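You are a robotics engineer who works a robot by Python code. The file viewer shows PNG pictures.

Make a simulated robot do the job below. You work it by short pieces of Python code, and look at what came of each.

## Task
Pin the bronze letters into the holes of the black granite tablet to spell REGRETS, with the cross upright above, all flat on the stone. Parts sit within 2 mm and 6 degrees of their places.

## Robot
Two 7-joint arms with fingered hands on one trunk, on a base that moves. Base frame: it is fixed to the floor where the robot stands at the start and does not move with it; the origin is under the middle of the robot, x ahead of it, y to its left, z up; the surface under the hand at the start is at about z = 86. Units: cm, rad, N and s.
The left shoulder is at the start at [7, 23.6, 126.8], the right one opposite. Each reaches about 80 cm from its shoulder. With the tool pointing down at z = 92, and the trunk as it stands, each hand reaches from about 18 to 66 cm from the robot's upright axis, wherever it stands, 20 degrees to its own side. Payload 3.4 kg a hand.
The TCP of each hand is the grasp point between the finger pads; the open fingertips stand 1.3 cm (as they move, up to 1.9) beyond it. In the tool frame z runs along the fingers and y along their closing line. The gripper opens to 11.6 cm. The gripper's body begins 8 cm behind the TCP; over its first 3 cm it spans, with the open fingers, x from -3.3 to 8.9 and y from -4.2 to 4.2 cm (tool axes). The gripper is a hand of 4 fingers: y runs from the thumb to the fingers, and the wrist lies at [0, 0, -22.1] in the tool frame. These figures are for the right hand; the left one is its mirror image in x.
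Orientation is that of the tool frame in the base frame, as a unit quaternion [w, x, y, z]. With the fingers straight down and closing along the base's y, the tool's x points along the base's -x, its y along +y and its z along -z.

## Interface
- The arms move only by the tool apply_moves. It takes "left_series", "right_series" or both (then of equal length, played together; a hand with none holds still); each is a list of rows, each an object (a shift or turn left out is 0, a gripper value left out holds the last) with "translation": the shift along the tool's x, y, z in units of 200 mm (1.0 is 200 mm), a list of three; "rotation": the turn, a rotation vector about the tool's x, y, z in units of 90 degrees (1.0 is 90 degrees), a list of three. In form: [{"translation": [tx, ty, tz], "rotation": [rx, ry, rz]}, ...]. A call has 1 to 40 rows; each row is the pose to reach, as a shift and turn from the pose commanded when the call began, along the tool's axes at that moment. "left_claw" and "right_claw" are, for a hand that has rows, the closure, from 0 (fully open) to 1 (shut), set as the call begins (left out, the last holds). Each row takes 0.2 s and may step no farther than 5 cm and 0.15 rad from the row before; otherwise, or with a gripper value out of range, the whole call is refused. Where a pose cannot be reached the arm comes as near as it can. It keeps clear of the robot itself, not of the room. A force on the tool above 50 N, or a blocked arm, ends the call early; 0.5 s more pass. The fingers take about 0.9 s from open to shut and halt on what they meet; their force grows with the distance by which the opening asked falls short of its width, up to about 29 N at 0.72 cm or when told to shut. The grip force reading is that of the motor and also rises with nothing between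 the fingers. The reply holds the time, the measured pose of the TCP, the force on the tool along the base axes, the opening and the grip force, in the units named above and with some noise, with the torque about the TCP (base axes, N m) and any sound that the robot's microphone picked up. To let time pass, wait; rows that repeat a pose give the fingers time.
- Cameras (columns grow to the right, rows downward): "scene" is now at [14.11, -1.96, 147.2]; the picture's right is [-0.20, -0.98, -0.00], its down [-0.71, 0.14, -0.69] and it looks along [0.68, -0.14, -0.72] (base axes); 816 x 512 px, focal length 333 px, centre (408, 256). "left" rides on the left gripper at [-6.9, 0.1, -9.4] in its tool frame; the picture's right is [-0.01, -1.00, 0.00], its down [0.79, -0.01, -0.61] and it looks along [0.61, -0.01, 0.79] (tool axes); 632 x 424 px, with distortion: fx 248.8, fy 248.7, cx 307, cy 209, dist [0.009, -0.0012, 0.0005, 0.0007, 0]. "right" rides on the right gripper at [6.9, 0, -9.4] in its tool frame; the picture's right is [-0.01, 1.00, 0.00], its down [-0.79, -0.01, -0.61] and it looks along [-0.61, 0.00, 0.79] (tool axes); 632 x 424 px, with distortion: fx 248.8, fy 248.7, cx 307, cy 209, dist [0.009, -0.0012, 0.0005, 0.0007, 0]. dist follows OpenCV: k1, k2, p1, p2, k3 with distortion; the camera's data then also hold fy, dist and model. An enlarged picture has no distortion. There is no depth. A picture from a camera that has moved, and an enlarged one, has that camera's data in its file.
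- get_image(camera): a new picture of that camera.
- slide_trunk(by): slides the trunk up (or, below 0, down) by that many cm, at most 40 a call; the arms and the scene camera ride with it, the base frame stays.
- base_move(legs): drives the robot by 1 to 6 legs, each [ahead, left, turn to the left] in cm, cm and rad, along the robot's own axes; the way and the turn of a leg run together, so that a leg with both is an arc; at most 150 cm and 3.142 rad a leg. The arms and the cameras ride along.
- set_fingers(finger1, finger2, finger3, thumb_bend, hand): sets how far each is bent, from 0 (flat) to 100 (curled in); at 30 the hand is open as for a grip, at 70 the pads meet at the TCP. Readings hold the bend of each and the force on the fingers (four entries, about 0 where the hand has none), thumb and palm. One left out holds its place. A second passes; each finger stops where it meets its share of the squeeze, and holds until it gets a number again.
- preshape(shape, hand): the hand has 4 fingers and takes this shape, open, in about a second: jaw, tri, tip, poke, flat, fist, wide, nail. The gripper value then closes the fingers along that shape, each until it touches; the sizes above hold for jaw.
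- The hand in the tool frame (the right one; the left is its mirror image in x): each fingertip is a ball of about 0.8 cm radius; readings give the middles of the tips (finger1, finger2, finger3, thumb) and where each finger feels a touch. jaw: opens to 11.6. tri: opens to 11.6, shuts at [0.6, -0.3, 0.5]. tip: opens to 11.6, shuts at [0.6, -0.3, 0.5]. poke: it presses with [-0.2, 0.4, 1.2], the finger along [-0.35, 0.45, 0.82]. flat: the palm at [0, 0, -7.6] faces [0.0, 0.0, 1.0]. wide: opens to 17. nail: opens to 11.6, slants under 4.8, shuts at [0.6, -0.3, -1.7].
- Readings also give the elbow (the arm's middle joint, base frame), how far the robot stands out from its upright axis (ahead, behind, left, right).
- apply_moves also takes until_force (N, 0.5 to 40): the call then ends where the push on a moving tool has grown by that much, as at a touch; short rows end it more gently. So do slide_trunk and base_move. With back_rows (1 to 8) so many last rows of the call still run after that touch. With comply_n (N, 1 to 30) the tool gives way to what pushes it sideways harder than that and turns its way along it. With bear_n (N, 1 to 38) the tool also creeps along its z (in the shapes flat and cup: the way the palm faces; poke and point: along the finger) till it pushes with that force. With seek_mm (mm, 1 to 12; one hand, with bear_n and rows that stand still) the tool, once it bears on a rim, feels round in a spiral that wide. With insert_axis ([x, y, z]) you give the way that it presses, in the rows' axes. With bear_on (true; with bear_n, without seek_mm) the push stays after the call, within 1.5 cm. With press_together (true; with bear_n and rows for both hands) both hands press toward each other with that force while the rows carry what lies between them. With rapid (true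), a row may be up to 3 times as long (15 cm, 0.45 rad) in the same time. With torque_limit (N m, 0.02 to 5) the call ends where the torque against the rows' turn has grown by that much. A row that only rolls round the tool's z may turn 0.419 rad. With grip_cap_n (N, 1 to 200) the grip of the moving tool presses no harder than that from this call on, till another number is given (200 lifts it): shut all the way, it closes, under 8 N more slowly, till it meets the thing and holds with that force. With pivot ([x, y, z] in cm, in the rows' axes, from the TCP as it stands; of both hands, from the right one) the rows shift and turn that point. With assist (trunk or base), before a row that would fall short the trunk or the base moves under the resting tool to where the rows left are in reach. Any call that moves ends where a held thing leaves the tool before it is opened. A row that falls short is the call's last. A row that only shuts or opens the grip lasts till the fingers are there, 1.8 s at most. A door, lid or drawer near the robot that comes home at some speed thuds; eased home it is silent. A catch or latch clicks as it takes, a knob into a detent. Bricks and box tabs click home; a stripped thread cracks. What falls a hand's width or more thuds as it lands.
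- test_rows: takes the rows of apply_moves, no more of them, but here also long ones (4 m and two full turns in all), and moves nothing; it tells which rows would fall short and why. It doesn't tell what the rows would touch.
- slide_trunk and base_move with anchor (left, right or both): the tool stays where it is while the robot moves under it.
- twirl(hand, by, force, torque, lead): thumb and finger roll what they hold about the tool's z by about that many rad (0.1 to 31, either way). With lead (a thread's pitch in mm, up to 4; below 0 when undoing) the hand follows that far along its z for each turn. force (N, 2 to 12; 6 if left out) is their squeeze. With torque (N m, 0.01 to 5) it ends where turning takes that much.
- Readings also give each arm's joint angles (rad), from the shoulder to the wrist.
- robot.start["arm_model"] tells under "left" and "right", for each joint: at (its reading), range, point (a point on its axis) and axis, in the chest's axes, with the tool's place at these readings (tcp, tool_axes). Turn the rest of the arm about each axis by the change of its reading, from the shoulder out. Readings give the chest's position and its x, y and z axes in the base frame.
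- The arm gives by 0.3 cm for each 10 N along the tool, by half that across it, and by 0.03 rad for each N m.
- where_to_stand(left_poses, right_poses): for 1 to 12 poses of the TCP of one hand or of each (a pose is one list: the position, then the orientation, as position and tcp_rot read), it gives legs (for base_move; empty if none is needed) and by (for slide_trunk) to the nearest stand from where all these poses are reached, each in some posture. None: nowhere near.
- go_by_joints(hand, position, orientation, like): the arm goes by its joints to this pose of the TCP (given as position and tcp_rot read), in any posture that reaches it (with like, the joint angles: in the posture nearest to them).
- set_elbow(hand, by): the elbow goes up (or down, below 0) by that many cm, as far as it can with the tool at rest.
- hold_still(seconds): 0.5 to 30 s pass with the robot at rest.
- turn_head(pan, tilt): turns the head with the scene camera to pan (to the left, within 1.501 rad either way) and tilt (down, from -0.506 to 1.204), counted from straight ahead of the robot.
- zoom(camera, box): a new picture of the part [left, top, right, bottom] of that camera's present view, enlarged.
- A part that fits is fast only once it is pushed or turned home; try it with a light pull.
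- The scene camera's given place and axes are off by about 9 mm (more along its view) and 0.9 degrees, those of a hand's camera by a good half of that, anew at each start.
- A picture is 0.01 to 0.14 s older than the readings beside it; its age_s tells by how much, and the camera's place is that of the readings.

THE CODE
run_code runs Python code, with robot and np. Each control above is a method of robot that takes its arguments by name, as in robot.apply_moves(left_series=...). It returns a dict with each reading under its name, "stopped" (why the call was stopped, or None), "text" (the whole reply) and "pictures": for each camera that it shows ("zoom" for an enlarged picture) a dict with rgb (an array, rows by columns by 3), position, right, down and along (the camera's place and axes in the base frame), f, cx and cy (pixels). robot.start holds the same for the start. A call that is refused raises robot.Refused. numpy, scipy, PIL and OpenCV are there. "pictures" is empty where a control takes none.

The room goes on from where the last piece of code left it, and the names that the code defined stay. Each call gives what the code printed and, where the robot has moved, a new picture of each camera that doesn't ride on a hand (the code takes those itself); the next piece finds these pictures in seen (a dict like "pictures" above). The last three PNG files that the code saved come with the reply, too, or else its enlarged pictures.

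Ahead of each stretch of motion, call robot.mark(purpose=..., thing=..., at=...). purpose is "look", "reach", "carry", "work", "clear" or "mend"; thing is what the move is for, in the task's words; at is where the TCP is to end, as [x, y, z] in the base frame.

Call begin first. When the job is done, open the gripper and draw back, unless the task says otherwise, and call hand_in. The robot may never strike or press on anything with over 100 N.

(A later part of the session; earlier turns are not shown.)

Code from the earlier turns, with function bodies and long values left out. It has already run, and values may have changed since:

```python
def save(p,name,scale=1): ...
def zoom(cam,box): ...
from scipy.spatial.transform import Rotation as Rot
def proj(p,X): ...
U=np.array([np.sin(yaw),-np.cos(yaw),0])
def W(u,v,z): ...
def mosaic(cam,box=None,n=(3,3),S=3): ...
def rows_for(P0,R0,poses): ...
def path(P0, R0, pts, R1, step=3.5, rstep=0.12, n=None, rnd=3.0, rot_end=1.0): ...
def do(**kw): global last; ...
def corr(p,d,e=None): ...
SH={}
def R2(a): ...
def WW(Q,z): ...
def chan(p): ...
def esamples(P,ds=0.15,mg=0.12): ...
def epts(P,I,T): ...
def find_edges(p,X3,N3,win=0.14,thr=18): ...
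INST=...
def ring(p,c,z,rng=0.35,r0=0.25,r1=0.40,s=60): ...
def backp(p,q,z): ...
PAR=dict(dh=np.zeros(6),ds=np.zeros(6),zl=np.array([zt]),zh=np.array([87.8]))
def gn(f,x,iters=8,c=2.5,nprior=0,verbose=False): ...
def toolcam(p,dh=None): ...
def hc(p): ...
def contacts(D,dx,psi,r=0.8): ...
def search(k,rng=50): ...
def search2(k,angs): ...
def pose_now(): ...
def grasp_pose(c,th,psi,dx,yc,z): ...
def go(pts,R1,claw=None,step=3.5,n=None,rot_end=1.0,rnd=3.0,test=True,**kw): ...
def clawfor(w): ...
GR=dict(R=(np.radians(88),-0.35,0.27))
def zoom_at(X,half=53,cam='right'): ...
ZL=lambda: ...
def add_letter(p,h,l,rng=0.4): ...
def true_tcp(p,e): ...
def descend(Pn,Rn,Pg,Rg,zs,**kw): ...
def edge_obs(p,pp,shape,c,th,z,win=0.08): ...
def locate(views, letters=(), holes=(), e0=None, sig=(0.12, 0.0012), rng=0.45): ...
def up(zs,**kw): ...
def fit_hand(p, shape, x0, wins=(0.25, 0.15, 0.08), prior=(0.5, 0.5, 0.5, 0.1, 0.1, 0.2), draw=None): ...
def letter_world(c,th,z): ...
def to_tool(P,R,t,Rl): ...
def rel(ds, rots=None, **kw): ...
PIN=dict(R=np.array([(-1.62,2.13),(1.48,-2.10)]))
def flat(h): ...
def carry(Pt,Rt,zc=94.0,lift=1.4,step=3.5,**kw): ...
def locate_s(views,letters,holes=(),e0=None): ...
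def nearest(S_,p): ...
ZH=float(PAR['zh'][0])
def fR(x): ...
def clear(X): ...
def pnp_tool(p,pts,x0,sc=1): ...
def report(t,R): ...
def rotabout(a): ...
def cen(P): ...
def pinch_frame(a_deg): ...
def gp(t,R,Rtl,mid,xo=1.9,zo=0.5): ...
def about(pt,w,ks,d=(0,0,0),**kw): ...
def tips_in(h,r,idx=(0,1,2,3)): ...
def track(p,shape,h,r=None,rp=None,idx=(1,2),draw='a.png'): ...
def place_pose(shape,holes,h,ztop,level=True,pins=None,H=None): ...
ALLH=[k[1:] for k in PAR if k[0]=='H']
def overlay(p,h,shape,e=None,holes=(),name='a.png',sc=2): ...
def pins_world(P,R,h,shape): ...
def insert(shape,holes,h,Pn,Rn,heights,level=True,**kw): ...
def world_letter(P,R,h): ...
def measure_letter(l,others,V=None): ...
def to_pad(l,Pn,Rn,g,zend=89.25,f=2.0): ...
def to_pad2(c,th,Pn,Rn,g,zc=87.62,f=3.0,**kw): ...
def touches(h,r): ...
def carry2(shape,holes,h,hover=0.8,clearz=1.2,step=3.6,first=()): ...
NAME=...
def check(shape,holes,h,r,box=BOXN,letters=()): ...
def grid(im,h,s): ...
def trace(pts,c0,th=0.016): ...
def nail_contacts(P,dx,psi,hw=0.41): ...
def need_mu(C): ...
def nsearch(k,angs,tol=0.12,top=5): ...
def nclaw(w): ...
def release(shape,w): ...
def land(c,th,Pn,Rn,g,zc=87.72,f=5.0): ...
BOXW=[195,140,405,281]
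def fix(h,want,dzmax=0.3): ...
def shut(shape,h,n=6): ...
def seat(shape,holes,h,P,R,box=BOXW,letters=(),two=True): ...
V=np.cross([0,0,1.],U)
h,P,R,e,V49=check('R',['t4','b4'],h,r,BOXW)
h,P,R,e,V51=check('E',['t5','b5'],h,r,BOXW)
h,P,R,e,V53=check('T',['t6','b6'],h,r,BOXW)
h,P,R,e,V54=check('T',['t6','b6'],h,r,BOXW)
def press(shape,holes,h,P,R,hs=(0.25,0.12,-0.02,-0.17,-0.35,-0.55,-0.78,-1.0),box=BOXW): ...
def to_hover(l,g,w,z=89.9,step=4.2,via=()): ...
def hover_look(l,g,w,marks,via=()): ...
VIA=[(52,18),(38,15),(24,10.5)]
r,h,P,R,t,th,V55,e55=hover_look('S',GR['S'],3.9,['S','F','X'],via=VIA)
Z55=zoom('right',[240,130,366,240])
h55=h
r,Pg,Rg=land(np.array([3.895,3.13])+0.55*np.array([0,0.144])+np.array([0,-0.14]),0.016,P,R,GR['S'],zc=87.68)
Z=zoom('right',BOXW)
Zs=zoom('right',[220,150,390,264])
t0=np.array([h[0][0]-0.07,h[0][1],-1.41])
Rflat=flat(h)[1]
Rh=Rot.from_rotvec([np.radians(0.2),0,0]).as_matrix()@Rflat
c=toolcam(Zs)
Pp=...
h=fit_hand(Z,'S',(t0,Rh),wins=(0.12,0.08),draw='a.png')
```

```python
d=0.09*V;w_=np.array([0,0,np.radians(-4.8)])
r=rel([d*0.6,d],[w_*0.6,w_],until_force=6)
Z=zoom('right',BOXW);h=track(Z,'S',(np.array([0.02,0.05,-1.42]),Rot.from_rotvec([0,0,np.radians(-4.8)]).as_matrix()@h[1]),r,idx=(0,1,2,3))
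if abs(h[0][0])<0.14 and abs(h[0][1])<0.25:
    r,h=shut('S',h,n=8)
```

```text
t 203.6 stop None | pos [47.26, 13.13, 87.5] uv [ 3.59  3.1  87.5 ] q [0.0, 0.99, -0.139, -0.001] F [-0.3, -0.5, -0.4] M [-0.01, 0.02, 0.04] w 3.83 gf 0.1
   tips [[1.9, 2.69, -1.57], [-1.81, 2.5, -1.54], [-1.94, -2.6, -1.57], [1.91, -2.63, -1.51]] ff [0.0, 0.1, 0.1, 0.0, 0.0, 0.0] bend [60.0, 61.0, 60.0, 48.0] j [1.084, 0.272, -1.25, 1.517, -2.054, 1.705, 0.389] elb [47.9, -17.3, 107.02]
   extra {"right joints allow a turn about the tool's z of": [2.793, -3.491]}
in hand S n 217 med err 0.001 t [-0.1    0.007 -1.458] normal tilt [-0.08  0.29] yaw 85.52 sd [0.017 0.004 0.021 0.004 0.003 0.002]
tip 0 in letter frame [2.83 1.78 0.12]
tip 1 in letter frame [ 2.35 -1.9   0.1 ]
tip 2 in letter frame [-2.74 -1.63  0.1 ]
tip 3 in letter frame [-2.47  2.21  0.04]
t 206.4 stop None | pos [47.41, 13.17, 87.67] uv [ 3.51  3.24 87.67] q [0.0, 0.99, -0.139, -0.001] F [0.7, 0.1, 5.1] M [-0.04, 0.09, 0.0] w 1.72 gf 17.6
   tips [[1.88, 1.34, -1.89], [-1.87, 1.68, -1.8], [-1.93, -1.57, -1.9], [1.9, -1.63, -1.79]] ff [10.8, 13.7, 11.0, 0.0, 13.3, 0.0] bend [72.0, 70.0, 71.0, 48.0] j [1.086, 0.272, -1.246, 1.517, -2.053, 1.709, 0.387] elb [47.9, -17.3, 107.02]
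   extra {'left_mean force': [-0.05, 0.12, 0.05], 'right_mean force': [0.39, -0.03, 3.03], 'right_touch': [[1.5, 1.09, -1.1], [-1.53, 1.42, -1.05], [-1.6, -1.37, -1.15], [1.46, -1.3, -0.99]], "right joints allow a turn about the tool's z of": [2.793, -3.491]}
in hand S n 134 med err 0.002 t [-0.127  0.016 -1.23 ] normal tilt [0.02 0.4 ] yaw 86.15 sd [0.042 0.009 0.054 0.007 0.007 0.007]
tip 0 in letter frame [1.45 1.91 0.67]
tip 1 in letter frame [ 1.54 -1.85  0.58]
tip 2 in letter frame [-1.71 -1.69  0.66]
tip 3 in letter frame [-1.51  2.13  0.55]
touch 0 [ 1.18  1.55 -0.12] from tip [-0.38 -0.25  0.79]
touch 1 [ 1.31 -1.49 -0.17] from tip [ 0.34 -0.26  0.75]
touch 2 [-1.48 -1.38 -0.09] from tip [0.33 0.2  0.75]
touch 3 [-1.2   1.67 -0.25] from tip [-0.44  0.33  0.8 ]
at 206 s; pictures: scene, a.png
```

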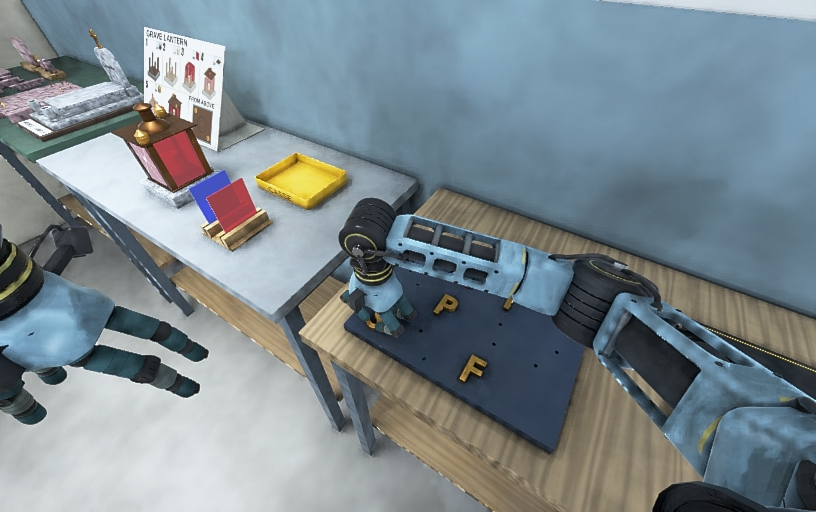

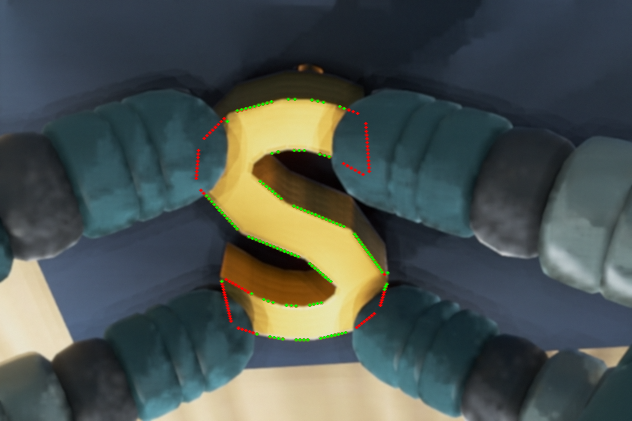

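```python
Pt=place_pose('S',['t7','b7'],h,ZH+0.85)[0];robot.mark(purpose='carry',thing=NAME['S'],at=[float(x) for x in Pt])
r=rel([[0,0,.2],[0,0,.55],[0,0,.95],[0,0,1.3],[0,0,1.45]])
Z=zoom('right',BOXW);h=track(Z,'S',h,r,idx=(0,1,2,3));touches(h,r)
Zp=zoom('right',[245,130,351,201]);overlay(Zp,h,'S',name='b.png',sc=2)
```

```text
t 207.9 stop None | pos [47.4, 13.2, 88.92] uv [ 3.49  3.23 88.92] q [0.0, 0.99, -0.139, -0.001] F [1.1, -0.5, -1.2] M [-0.05, 0.0, 0.02] w 1.7 gf 21.7
   tips [[1.88, 1.34, -1.89], [-1.87, 1.68, -1.8], [-1.97, -1.53, -1.81], [1.83, -1.64, -1.82]] ff [17.4, 17.9, 16.2, 0.1, 18.0, 0.0] bend [72.0, 70.0, 71.0, 48.0] j [1.105, 0.271, -1.234, 1.527, -2.037, 1.733, 0.396] elb [48.12, -17.57, 107.38]
   extra {'right_touch': [[1.46, 1.1, -1.16], [-1.39, 1.53, -0.89], [-1.4, -1.19, -1.05], [1.41, -1.32, -0.95]], "right joints allow a turn about the tool's z of": [2.793, -3.491]}
in hand S n 130 med err 0.002 t [-0.096  0.044 -1.226] normal tilt [-1.52  1.02] yaw 86.20 sd [0.043 0.009 0.055 0.008 0.007 0.007]
tip 0 in letter frame [1.41 1.9  0.63]
tip 1 in letter frame [ 1.51 -1.86  0.65]
tip 2 in letter frame [-1.7  -1.75  0.61]
tip 3 in letter frame [-1.56  2.05  0.51]
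touch 0 [ 1.16  1.48 -0.09] from tip [-0.42 -0.24  0.73]
touch 1 [ 1.4  -1.4  -0.28] from tip [ 0.48 -0.15  0.91]
touch 2 [-1.31 -1.22 -0.16] from tip [0.57 0.34 0.76]
touch 3 [-1.26  1.58 -0.34] from tip [-0.42  0.32  0.87]
at 208 s; pictures: scene, a.png, b.png
```

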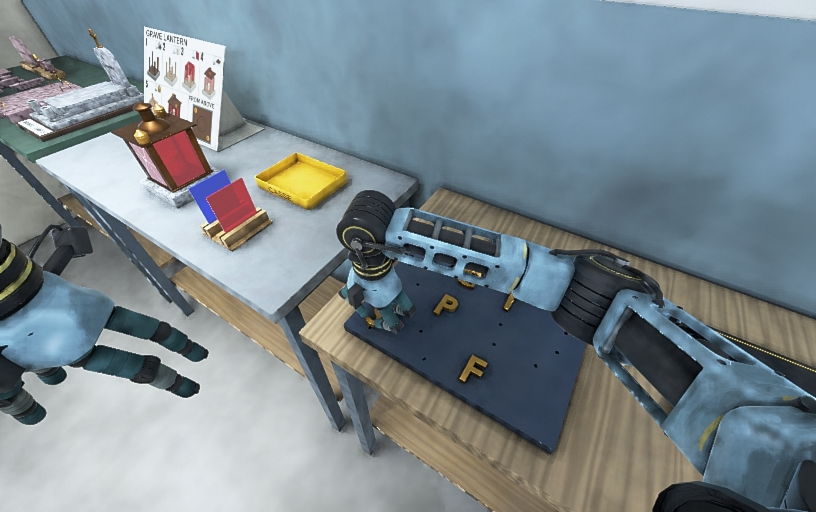

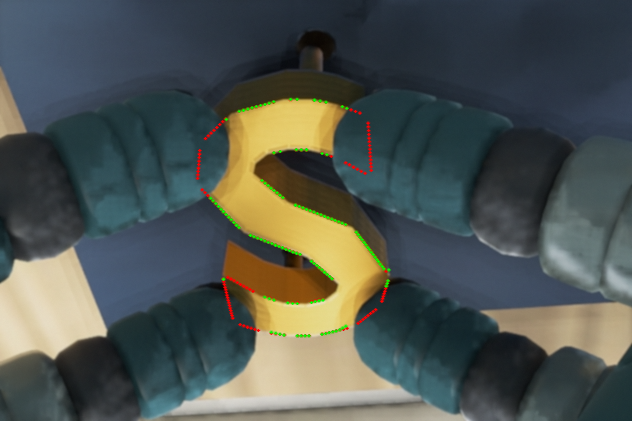

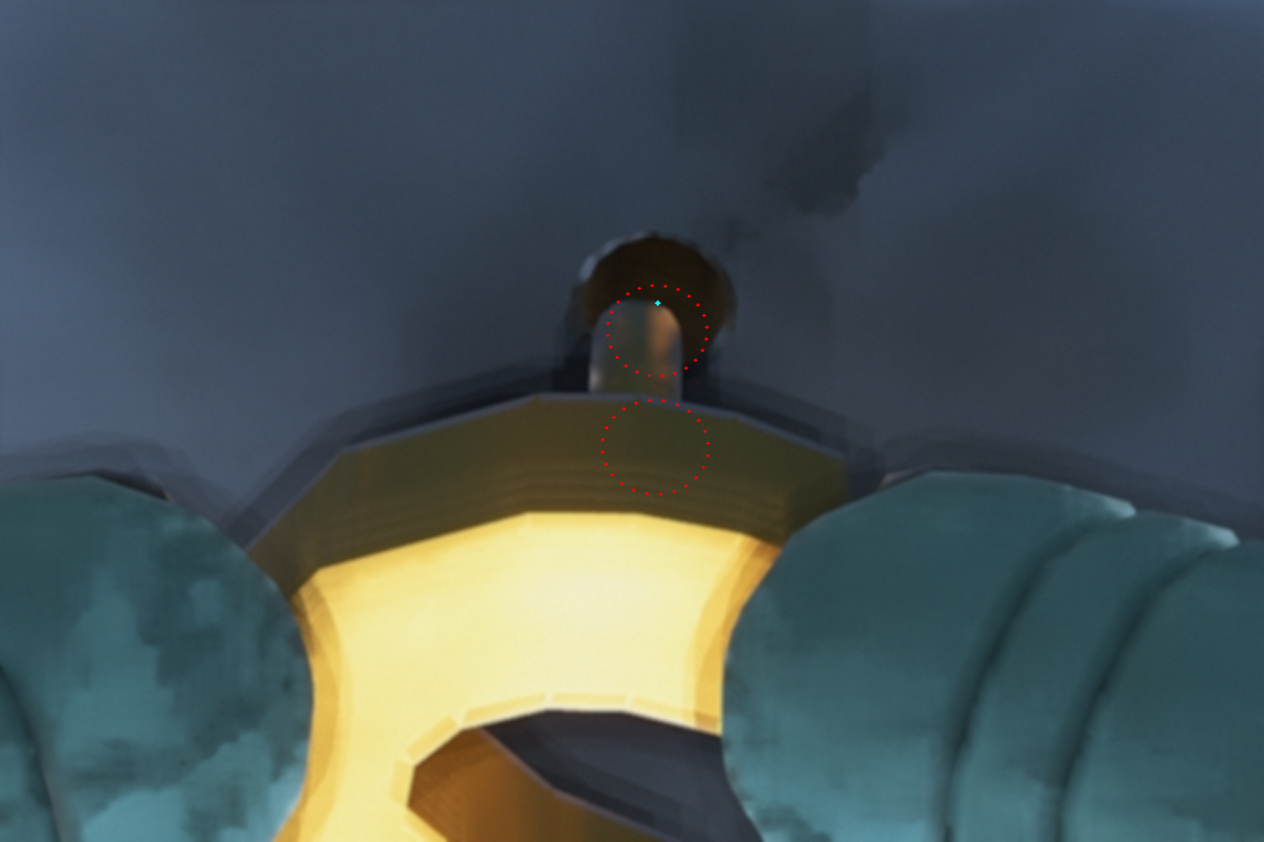

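```python
for nm,Vv in [('49',V49),('51',V51),('53',V53),('54',V54)]:
    ee,_,_,_=locate([Vv],(),[k for k in ALLH if k not in('t7','b7')])
    pp=corr(Vv,PAR['dh'],ee);out={}
    for k in('t7','b7','c1','c2'):
        g_=PAR['H'+k];q=proj(pp,WW(np.array(g_),ZH))[0]
        if 20<q[0]<Vv['rgb'].shape[1]-20 and 20<q[1]<Vv['rgb'].shape[0]-20:
            c_,s=ring(pp,np.array(g_),ZH,rng=0.3);out[k]=(c_.round(3).tolist(),round(s,2))
    print(nm,out)
top=np.array([0.415,2.15]);PIN['S']=np.array([top,top-R2(-0.0157)@(PAR['Ht7']-PAR['Hb7'])]);print(PIN['S'])
overlay(zoom('right',[225,140,375,241]),h,'S',name='b.png',sc=2)
```

```text
locate [] ['t4', 't6', 'c2', 't5'] e [-0.227  0.308  0.034  0.     0.    -0.001] rms 0.26 tcp [72.375 21.398 89.776] sd [0.017 0.018 0.02 ]
49 {'t7': ([87.671, 24.388], 0.81), 'b7': ([86.92, 20.096], 0.77), 'c2': ([71.97, 26.971], 0.92)}
locate [] ['t6', 'c2', 't5'] e [-0.112  0.213  0.075  0.     0.    -0.   ] rms 0.49 tcp [77.558 22.18  89.977] sd [0.019 0.019 0.021]
51 {'t7': ([87.663, 24.381], 0.9), 'b7': ([86.496, 19.835], 0.11), 'c2': ([71.965, 26.976], 0.92)}
locate [] ['t6', 'c2'] e [-0.096  0.266  0.036  0.     0.    -0.001] rms 0.33 tcp [82.16  21.397 90.365] sd [0.02  0.021 0.024]
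53 {'t7': ([87.676, 24.39], 0.95), 'b7': ([87.295, 20.423], 0.27), 'c2': ([71.968, 26.969], 0.93)}
locate [] ['c2'] e [-0.165  0.185  0.157  0.     0.     0.   ] rms 0.18 tcp [82.682 22.123 89.755] sd [0.026 0.083 0.089]
54 {'t7': ([87.759, 24.378], 0.96), 'b7': ([87.022, 20.048], 0.49), 'c2': ([71.972, 26.977], 0.93)}
[[ 0.415  2.15 ]
 [-0.391 -2.129]]
at 208 s; pictures: b.png
```

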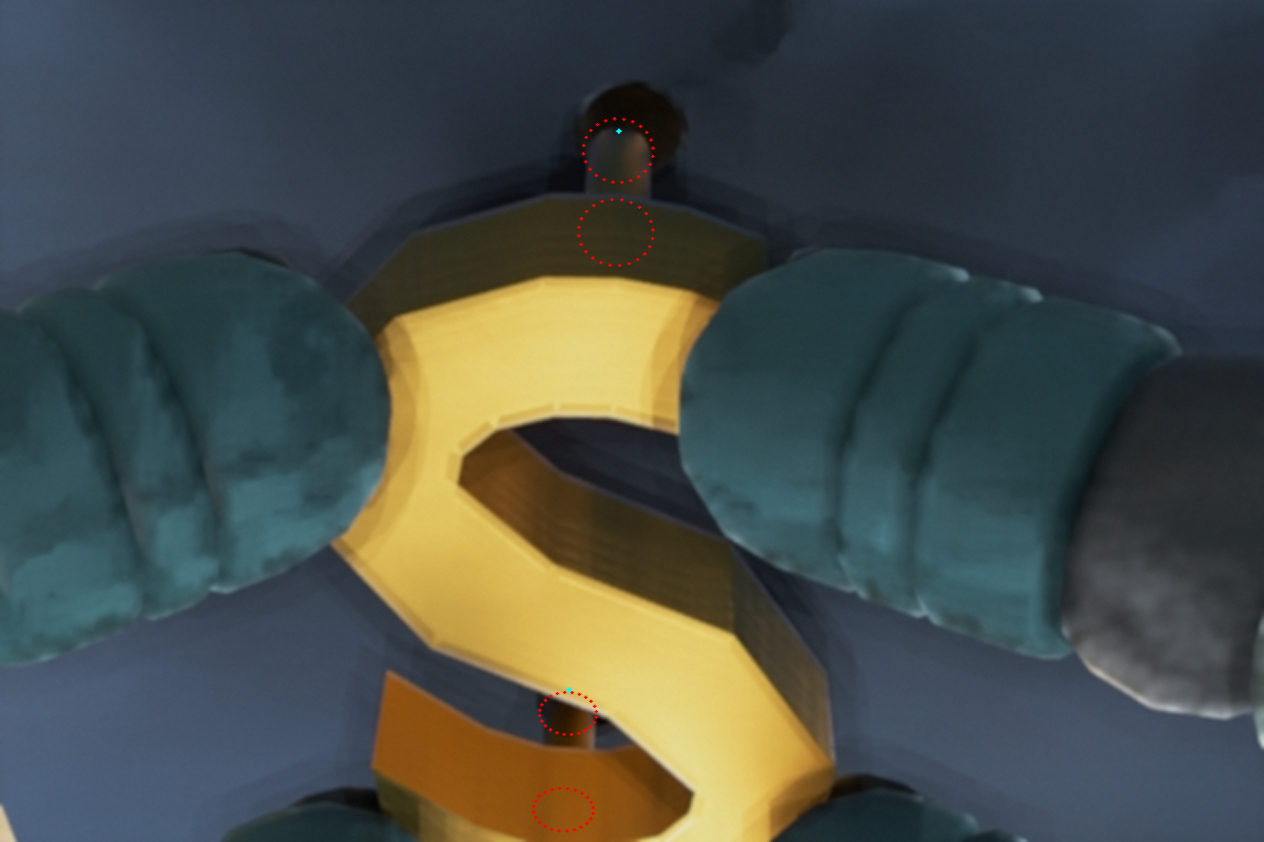

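```python
PAR['Ht7']=np.array([87.675,24.386]);PAR['Hb7']=np.array([86.93,20.095])
def carry2(shape,holes,h,hover=0.8,clearz=1.2,step=3.6,first=(),via=(),off=(0,0)):
    Pt,Rt,c,th=place_pose(shape,holes,h,ZH+2.1+hover);Pt=Pt+off[0]*U+off[1]*V
    zc=ZL()+clearz+2.1+h[0][2]
    P0,R0=pose_now();pre=[(P0+[0,0,z],R0) for z in first];A=pre[-1][0] if pre else P0
    ps=pre+path(A,R0,[np.r_[A[:2],zc]]+[W(a,b,zc) for a,b in via]+[np.r_[Pt[:2],zc],Pt],Rt,step=step,rnd=1.4)
    ps=ps[:-1]+[((ps[-2][0]*0.25+ps[-1][0]*0.75),Rt),ps[-1]]
    rows=rows_for(P0,R0,ps);t=robot.test_rows(right_series=rows)['text'];assert t.startswith('every'),t
    robot.mark(purpose='carry',thing=NAME[shape],at=[float(x) for x in Pt-[0,0,hover+1.1]])
    return do(right_series=rows)
r=carry2('S',['t7','b7'],h,hover=0.9,first=(0.35,),step=4.0,via=VIA[::-1],off=(0.2,0.2))
h,P,R,e,V56=check('S',['t7','b7'],h,r,BOXW);touches(h,r);tips_in(h,r)
overlay(zoom('right',[225,125,375,226]),h,'S',e=e,holes=['t7','b7'],name='c.png',sc=1)
```

```text
t 215.2 stop None | pos [47.9, -72.84, 89.85] uv [87.4  22.24 89.85] q [0.007, 0.991, -0.134, -0.015] F [-0.9, -0.1, 0.4] M [0.0, -0.02, -0.01] w 1.59 gf 21.9
   tips [[1.85, 1.39, -1.79], [-1.87, 1.68, -1.8], [-1.97, -1.53, -1.81], [1.68, -1.49, -1.84]] ff [14.8, 18.3, 15.6, 0.0, 17.8, 0.0] bend [72.0, 70.0, 71.0, 48.0] j [1.133, 2.129, -1.848, 1.066, -1.04, 1.162, -1.963] elb [27.7, -53.14, 123.08]
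   extra {'right_touch': [[1.36, 1.24, -0.94], [-1.41, 1.53, -0.97], [-1.43, -1.31, -0.87], [1.39, -1.32, -0.96]], "right joints allow a turn about the tool's z of": [5.585, -1.047]}
in hand S n 144 med err 0.002 t [-0.131  0.038 -1.023] normal tilt [-0.12  1.14] yaw 86.63 sd [0.033 0.008 0.043 0.007 0.006 0.005]
locate [] ['t7'] e [-0.161  0.309  0.112  0.     0.    -0.   ] rms 0.26 tcp [87.225 22.102 89.941] sd [0.05  0.026 0.11 ]
pins - holes [[-0.05, -0.29, 0.61], [-0.07, -0.28, 0.73]]
touch 0 [ 1.29  1.42 -0.06] from tip [-0.49 -0.15  0.85]
touch 1 [ 1.41 -1.37 -0.02] from tip [ 0.46 -0.15  0.83]
touch 2 [-1.42 -1.22 -0.18] from tip [0.54 0.22 0.94]
touch 3 [-1.26  1.6  -0.09] from tip [-0.29  0.17  0.88]
tip 0 in letter frame [1.45 1.9  0.79]
tip 1 in letter frame [ 1.52 -1.83  0.81]
tip 2 in letter frame [-1.69 -1.74  0.76]
tip 3 in letter frame [-1.43  1.9   0.78]
at 215 s; pictures: scene, a.png, b.png, c.png
```

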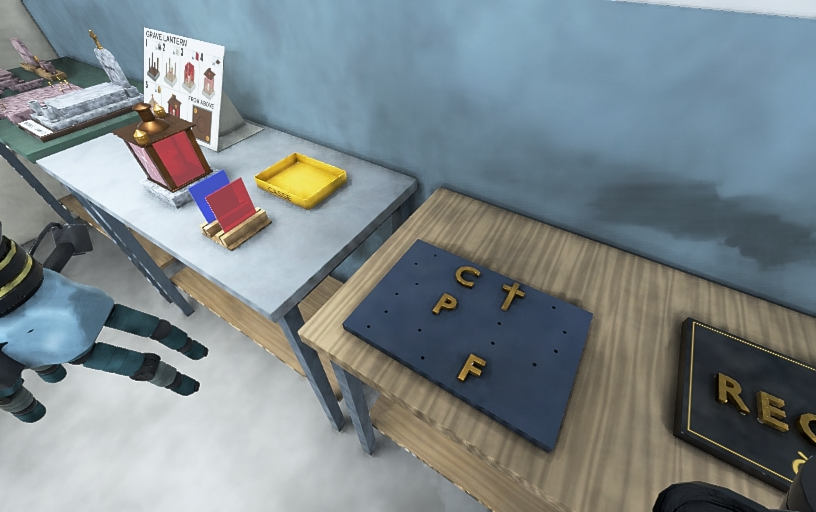

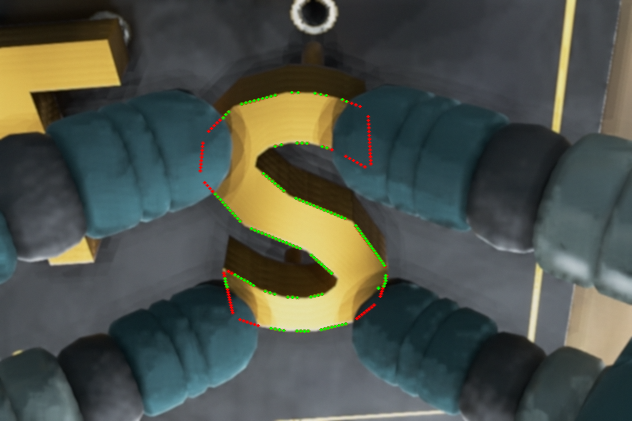

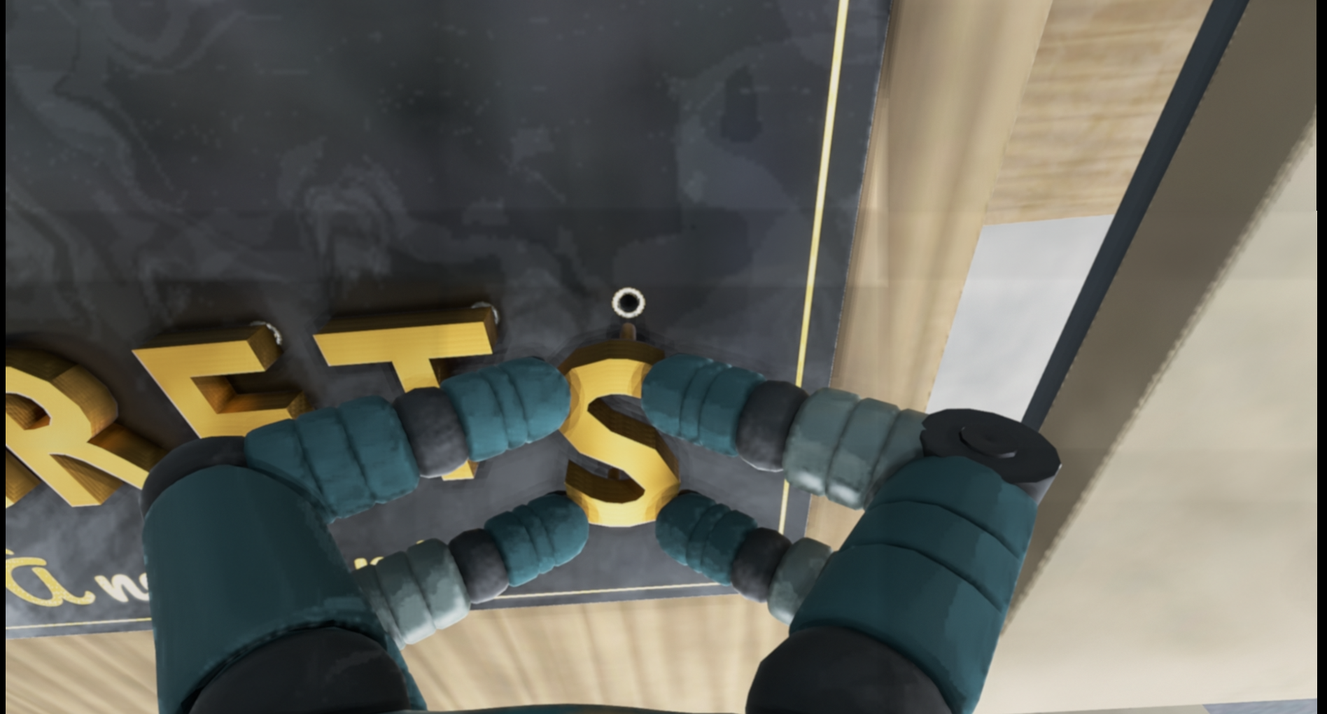

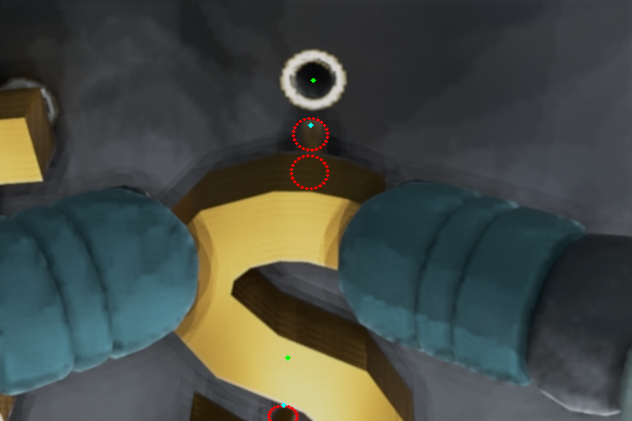

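```python
r=insert('S',['t7','b7'],h,P,R,[0.5,0.33,0.25,0.22],until_force=6)
h,P,R,e,V57=check('S',['t7','b7'],h,r,BOXW)
overlay(zoom('right',[225,125,375,226]),h,'S',e=e,holes=['t7','b7'],name='c.png',sc=2)
```

```text
t 216.3 stop None | pos [47.99, -73.07, 89.26] uv [87.61 22.38 89.26] q [0.009, 0.991, -0.134, -0.003] F [-0.9, -0.9, -1.0] M [0.03, -0.01, -0.01] w 1.59 gf 21.9
   tips [[1.85, 1.39, -1.79], [-1.87, 1.68, -1.8], [-1.97, -1.53, -1.81], [1.68, -1.49, -1.84]] ff [14.8, 18.7, 15.6, 0.0, 18.2, 0.1] bend [72.0, 70.0, 71.0, 48.0] j [1.148, 2.136, -1.869, 1.077, -1.038, 1.127, -1.967] elb [27.56, -53.23, 122.88]
   extra {'right_touch': [[1.38, 1.12, -0.88], [-1.44, 1.44, -0.88], [-1.4, -1.2, -0.9], [1.43, -1.32, -1.0]], "right joints allow a turn about the tool's z of": [5.585, -1.047]}
in hand S n 145 med err 0.002 t [-0.117  0.04  -1.045] normal tilt [-0.26  1.02] yaw 86.62 sd [0.03  0.007 0.04  0.007 0.006 0.005]
locate [] ['t7'] e [-0.139  0.327  0.109  0.     0.    -0.   ] rms 0.26 tcp [87.373 22.235 89.406] sd [0.05  0.027 0.11 ]
pins - holes [[0.11, -0.11, 0.16], [0.09, -0.1, 0.15]]
at 216 s; pictures: scene, a.png, b.png, c.png
```

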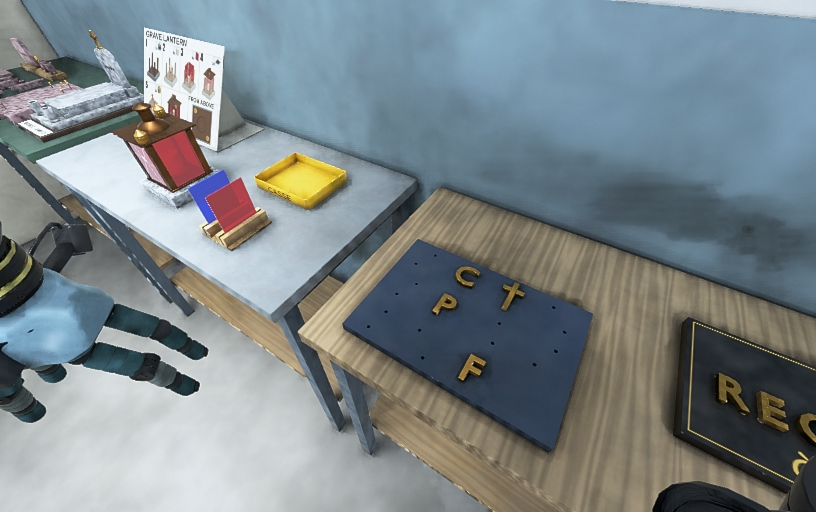

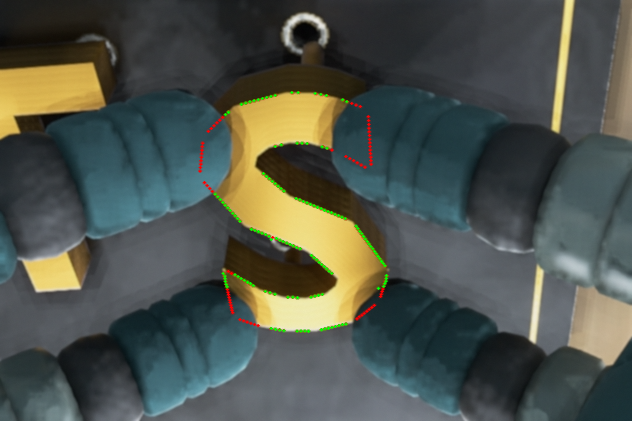

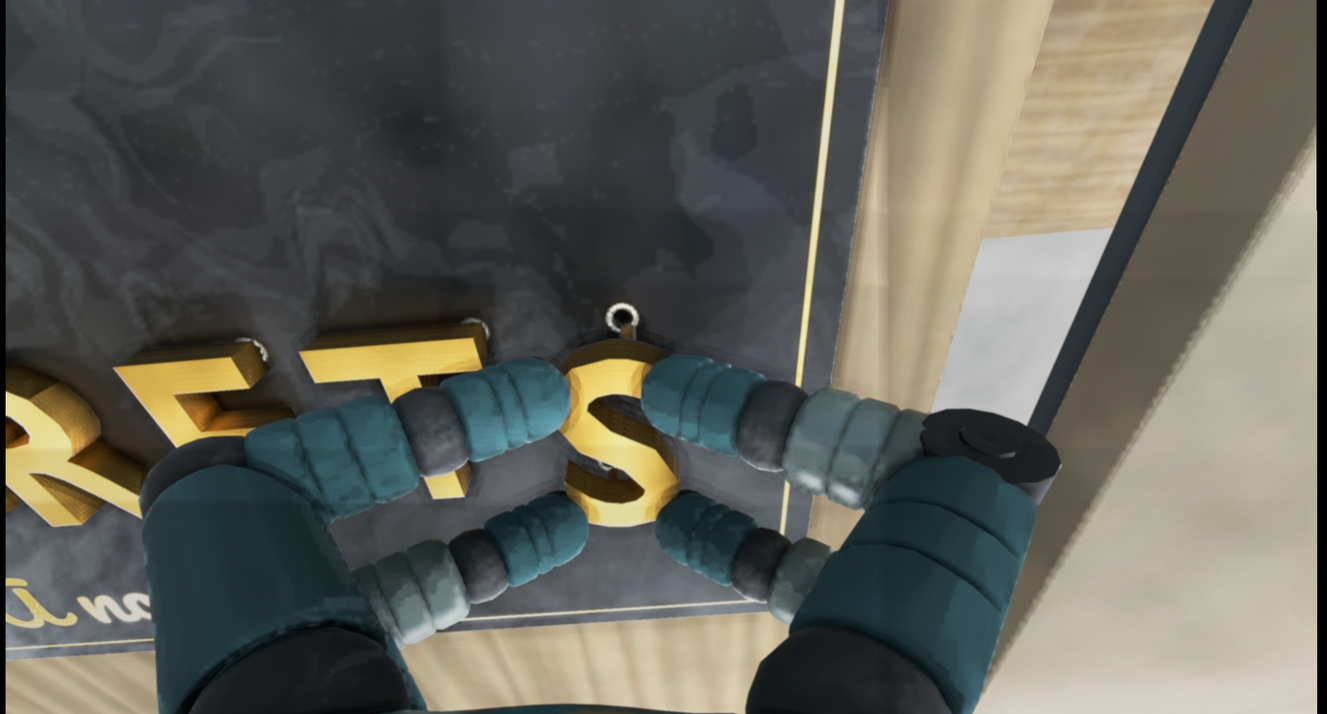

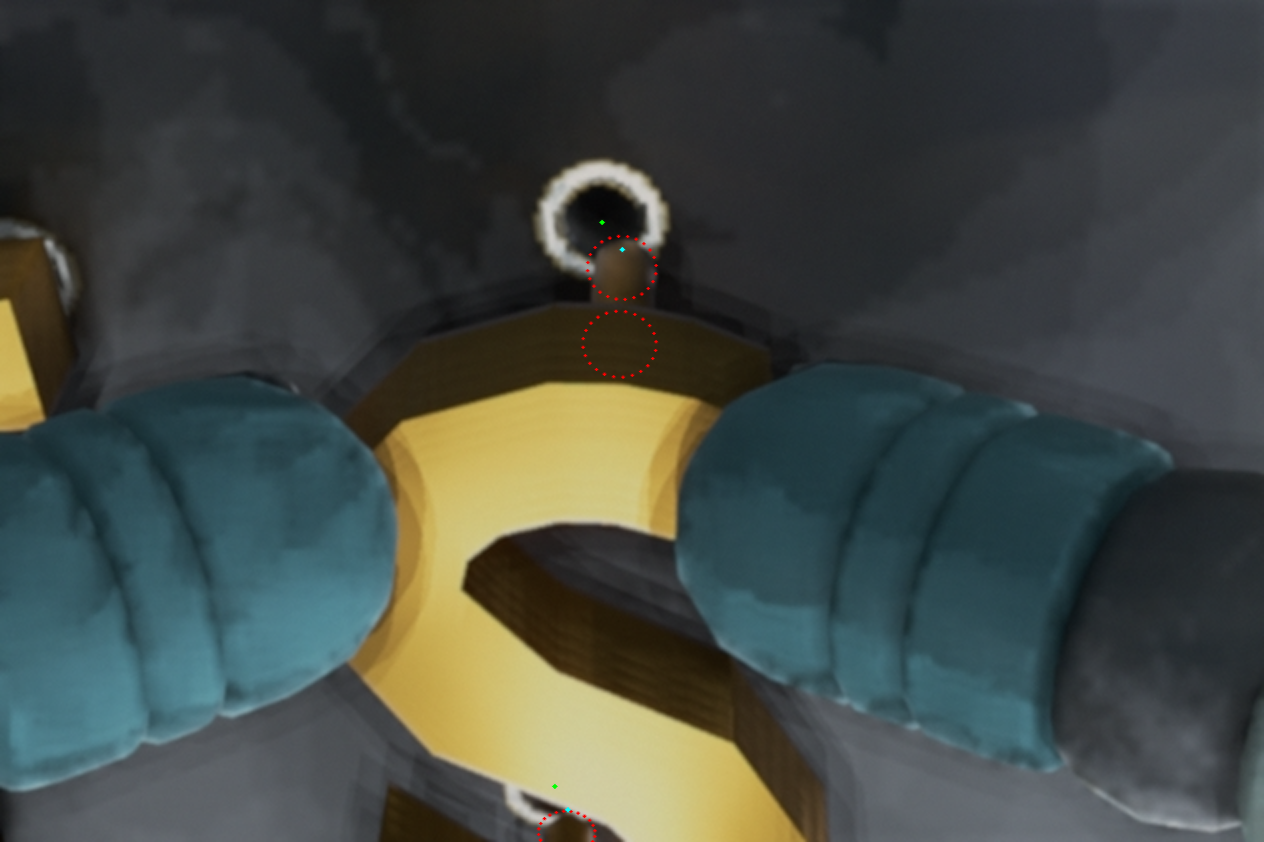

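```python
r,h,P,R,t=press('S',['t7','b7'],h,P+0.03*U+0.03*V,R,hs=(0.15,0.08,-0.03,-0.17,-0.33,-0.52,-0.75,-1.0))
```

```text
t 219.7 stop stopped in row 14 (right hand): the force on the tool changed by as much as was asked; the commanded pose now lies on the row's line, as far along as the tool got | pos [48.06, -72.93, 87.88] uv [87.46 22.41 87.88] q [0.006, 0.992, -0.13, -0.005] F [-0.8, -2.4, 2.7] M [0.01, -0.01, -0.02] w 1.61 gf 22.0
   tips [[1.85, 1.39, -1.79], [-1.87, 1.68, -1.8], [-1.97, -1.53, -1.81], [1.68, -1.49, -1.84]] ff [16.2, 20.9, 17.2, 0.1, 17.7, 0.1] bend [72.0, 70.0, 71.0, 48.0] j [1.18, 2.101, -1.922, 1.042, -1.016, 1.112, -1.99] elb [28.22, -53.07, 122.05]
   extra {'right_touch': [[1.42, 1.21, -0.98], [-1.37, 1.47, -0.93], [-1.37, -1.31, -0.92], [1.36, -1.28, -1.08]], "right joints allow a turn about the tool's z of": [5.411, -1.047], 'stopped in row 14 (right hand)': "the force on the tool changed by as much as was asked; the commanded pose now lies on the row's line, as far along as the tool got"}
in hand S n 139 med err 0.002 t [-0.12   0.038 -1.051] normal tilt [-0.24  0.99] yaw 86.57 sd [0.031 0.007 0.041 0.008 0.007 0.005]
locate [] [] e [0. 0. 0. 0. 0. 0.] rms None tcp [87.422 22.498 87.929] sd [0.12 0.12 0.12]
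pins - holes [[0.13, 0.15, -1.32], [0.15, 0.15, -1.31]]
letter at [87.443 22.384 88.981] yaw 0.96 tilt [0.33 0.15]
at 220 s; pictures: scene, a.png, b.png
```

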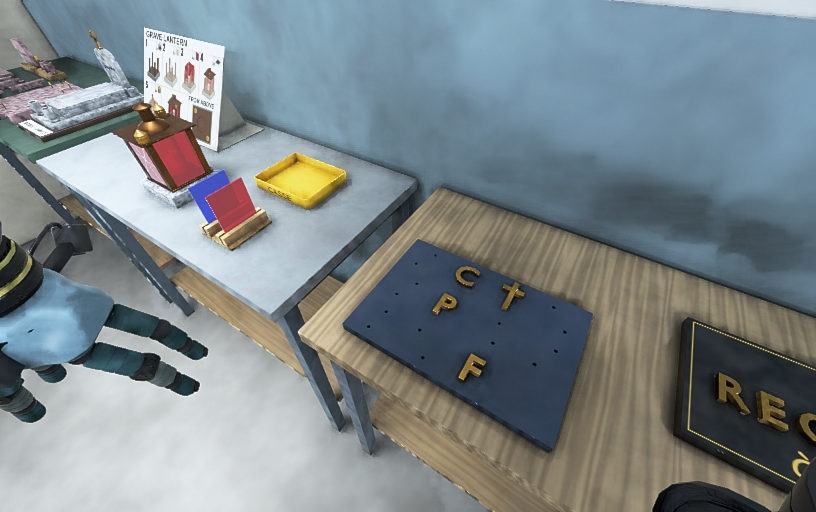

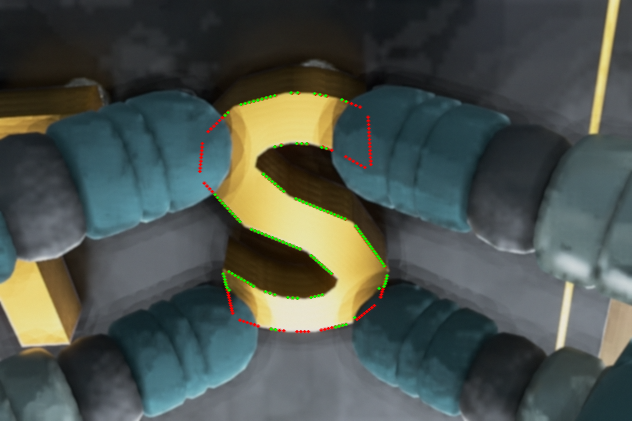

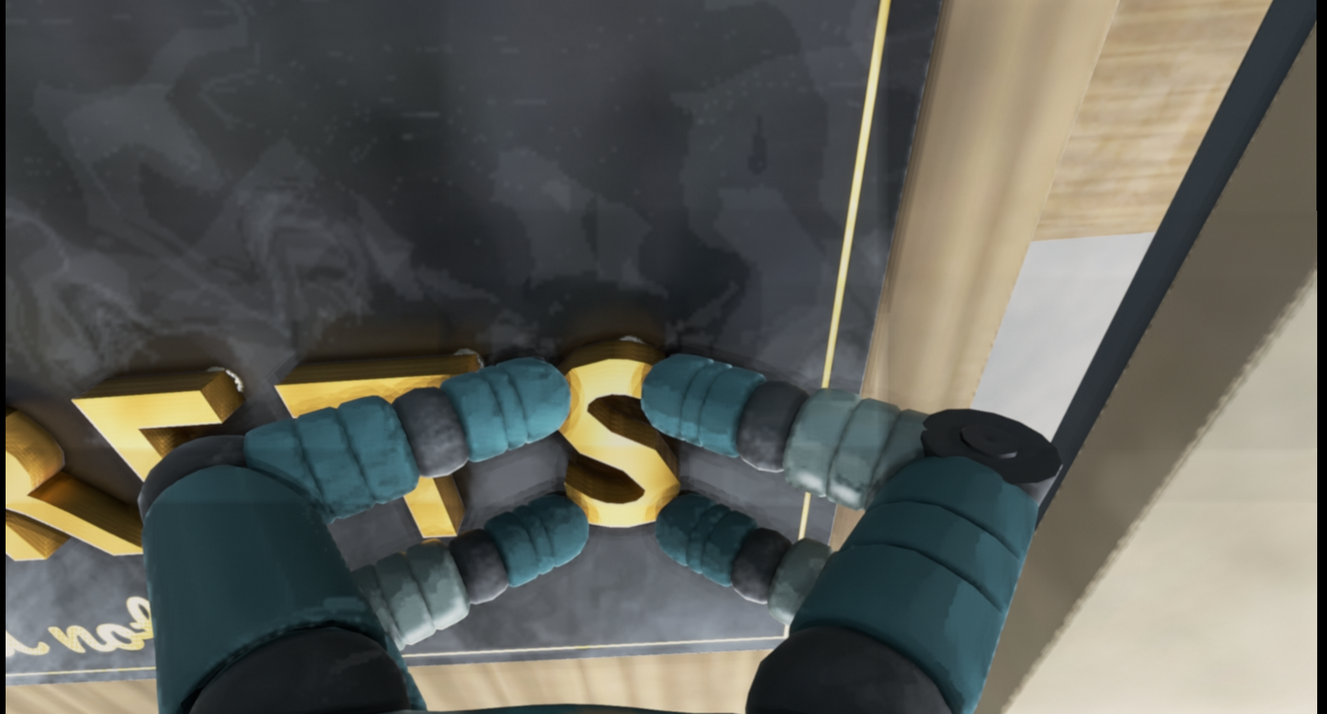

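```python
g=robot.get_image(camera='scene')['pictures']['scene'];gs=corr(g,PAR['ds'])
print('table far edge',backp(gs,np.array([[442,187.],[620,249],[800,312]]),86.2).round(1))
print('tablet far-left corner',backp(gs,np.array([[688,317.]]),88.2).round(1))
GR['X']=(np.pi/2,0.88,0.0)
Pg,Rg=grasp_pose((71.93,29.3),0.0157,*GR['X'],87.7);P0,R0=pose_now()
print(robot.test_rows(right_series=rows_for(P0,R0,[(P0+[0,0,3],R0),(Pg+[0,0,3],Rg),(Pg,Rg)]))['text'])
save(zoom('scene',[470,255,570,318]),'a.png',1)
```

```text
table far edge [[-7.9 48.3]
 [37.8 49.1]
 [69.7 49.5]]
tablet far-left corner [[50.9 34.3]]
every row is in reach
right fingertips at the last pose, as now bent (base frame): [[60.6, -61.1, 89.4], [56.8, -60.7, 89.4], [57.5, -57.5, 89.3], [61.1, -58.3, 89.4]]
at 220 s; pictures: scene, a.png
```

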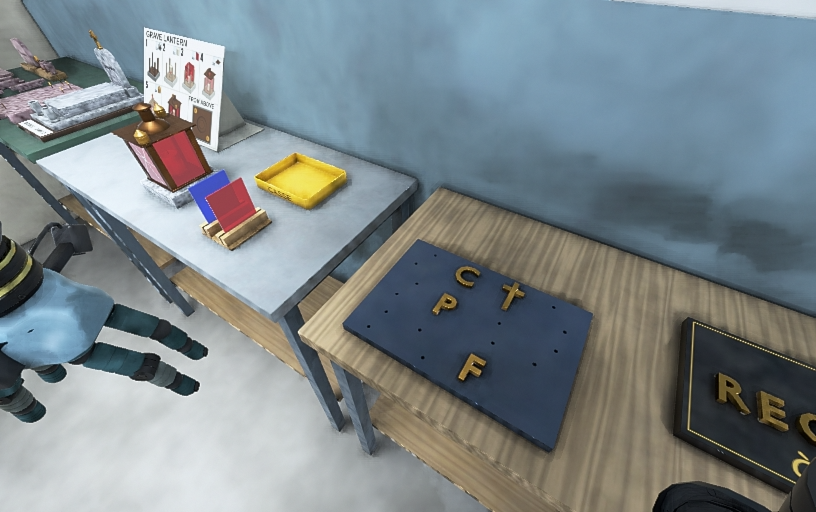

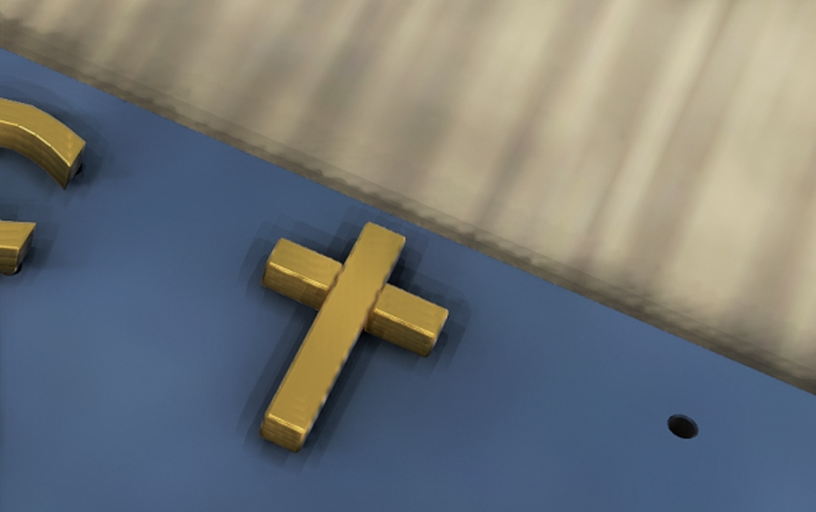

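```python
PIN['X']=np.array([[0.02,2.29],[0.02,-2.29]]);GR['X']=(np.pi/2,1.0,-0.02)
r=release('S',3.4)
r,h,P,R,t,th,V58,e58=hover_look('X',GR['X'],3.0,['X','F'])
save(zoom('right',[240,140,380,234]),'c.png',2)
```

```text
t 221.7 stop None | pos [48.03, -72.86, 89.99] uv [87.39 22.37 89.99] q [0.006, 0.992, -0.13, -0.005] F [-1.4, 0.4, 0.1] M [-0.01, 0.01, 0.02] w 3.59 gf 0.1
   tips [[1.91, 2.51, -1.64], [-1.91, 2.42, -1.72], [-1.91, -2.49, -1.7], [1.83, -2.49, -1.65]] ff [0.0, 0.0, 0.0, 0.0, 0.1, 0.0] bend [61.0, 62.0, 61.0, 48.0] j [1.129, 2.14, -1.845, 1.079, -1.03, 1.147, -1.977] elb [27.49, -53.02, 123.21]
   extra {"right joints allow a turn about the tool's z of": [5.585, -1.047]}
t 226.9 stop None | pos [62.01, -9.02, 90.0] uv [22.04 22.28 90.  ] q [0.002, 0.995, -0.102, 0.006] F [0.7, -0.3, 0.7] M [0.01, -0.03, 0.01] w 3.01 gf 0.0
   tips [[1.94, 2.33, -1.83], [-1.87, 2.25, -1.85], [-1.84, -2.27, -1.72], [1.77, -2.23, -1.86]] ff [0.0, 0.0, 0.1, 0.0, 0.0, 0.1] bend [64.0, 63.0, 64.0, 48.0] j [0.937, 0.97, -0.967, 1.766, -1.908, 1.691, -0.15] elb [48.8, -36.35, 109.22]
   extra {"right joints allow a turn about the tool's z of": [3.316, -2.793]}
   cam-tcp uv [22.144 22.227 89.975] err [-0.138  0.368  0.075] rot err [-0.37 -0.48 -0.51]
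locate [('X', 180)] [] e [-0.125 -0.029  0.168  0.     0.    -0.   ] rms 0.23 tcp [22.199 22.108 90.145] sd [0.026 0.019 0.039]
in hand X n 256 med err 0.007 t [-1.249  0.061  1.118] normal tilt [-3.92  0.73] yaw 89.84 sd [0.021 0.004 0.029 0.003 0.008 0.001]
letter at [22.281 20.87  89.016] yaw 0.87 tilt [ 0.52 -4.44]
at 227 s; pictures: scene, a.png, b.png, c.png
```

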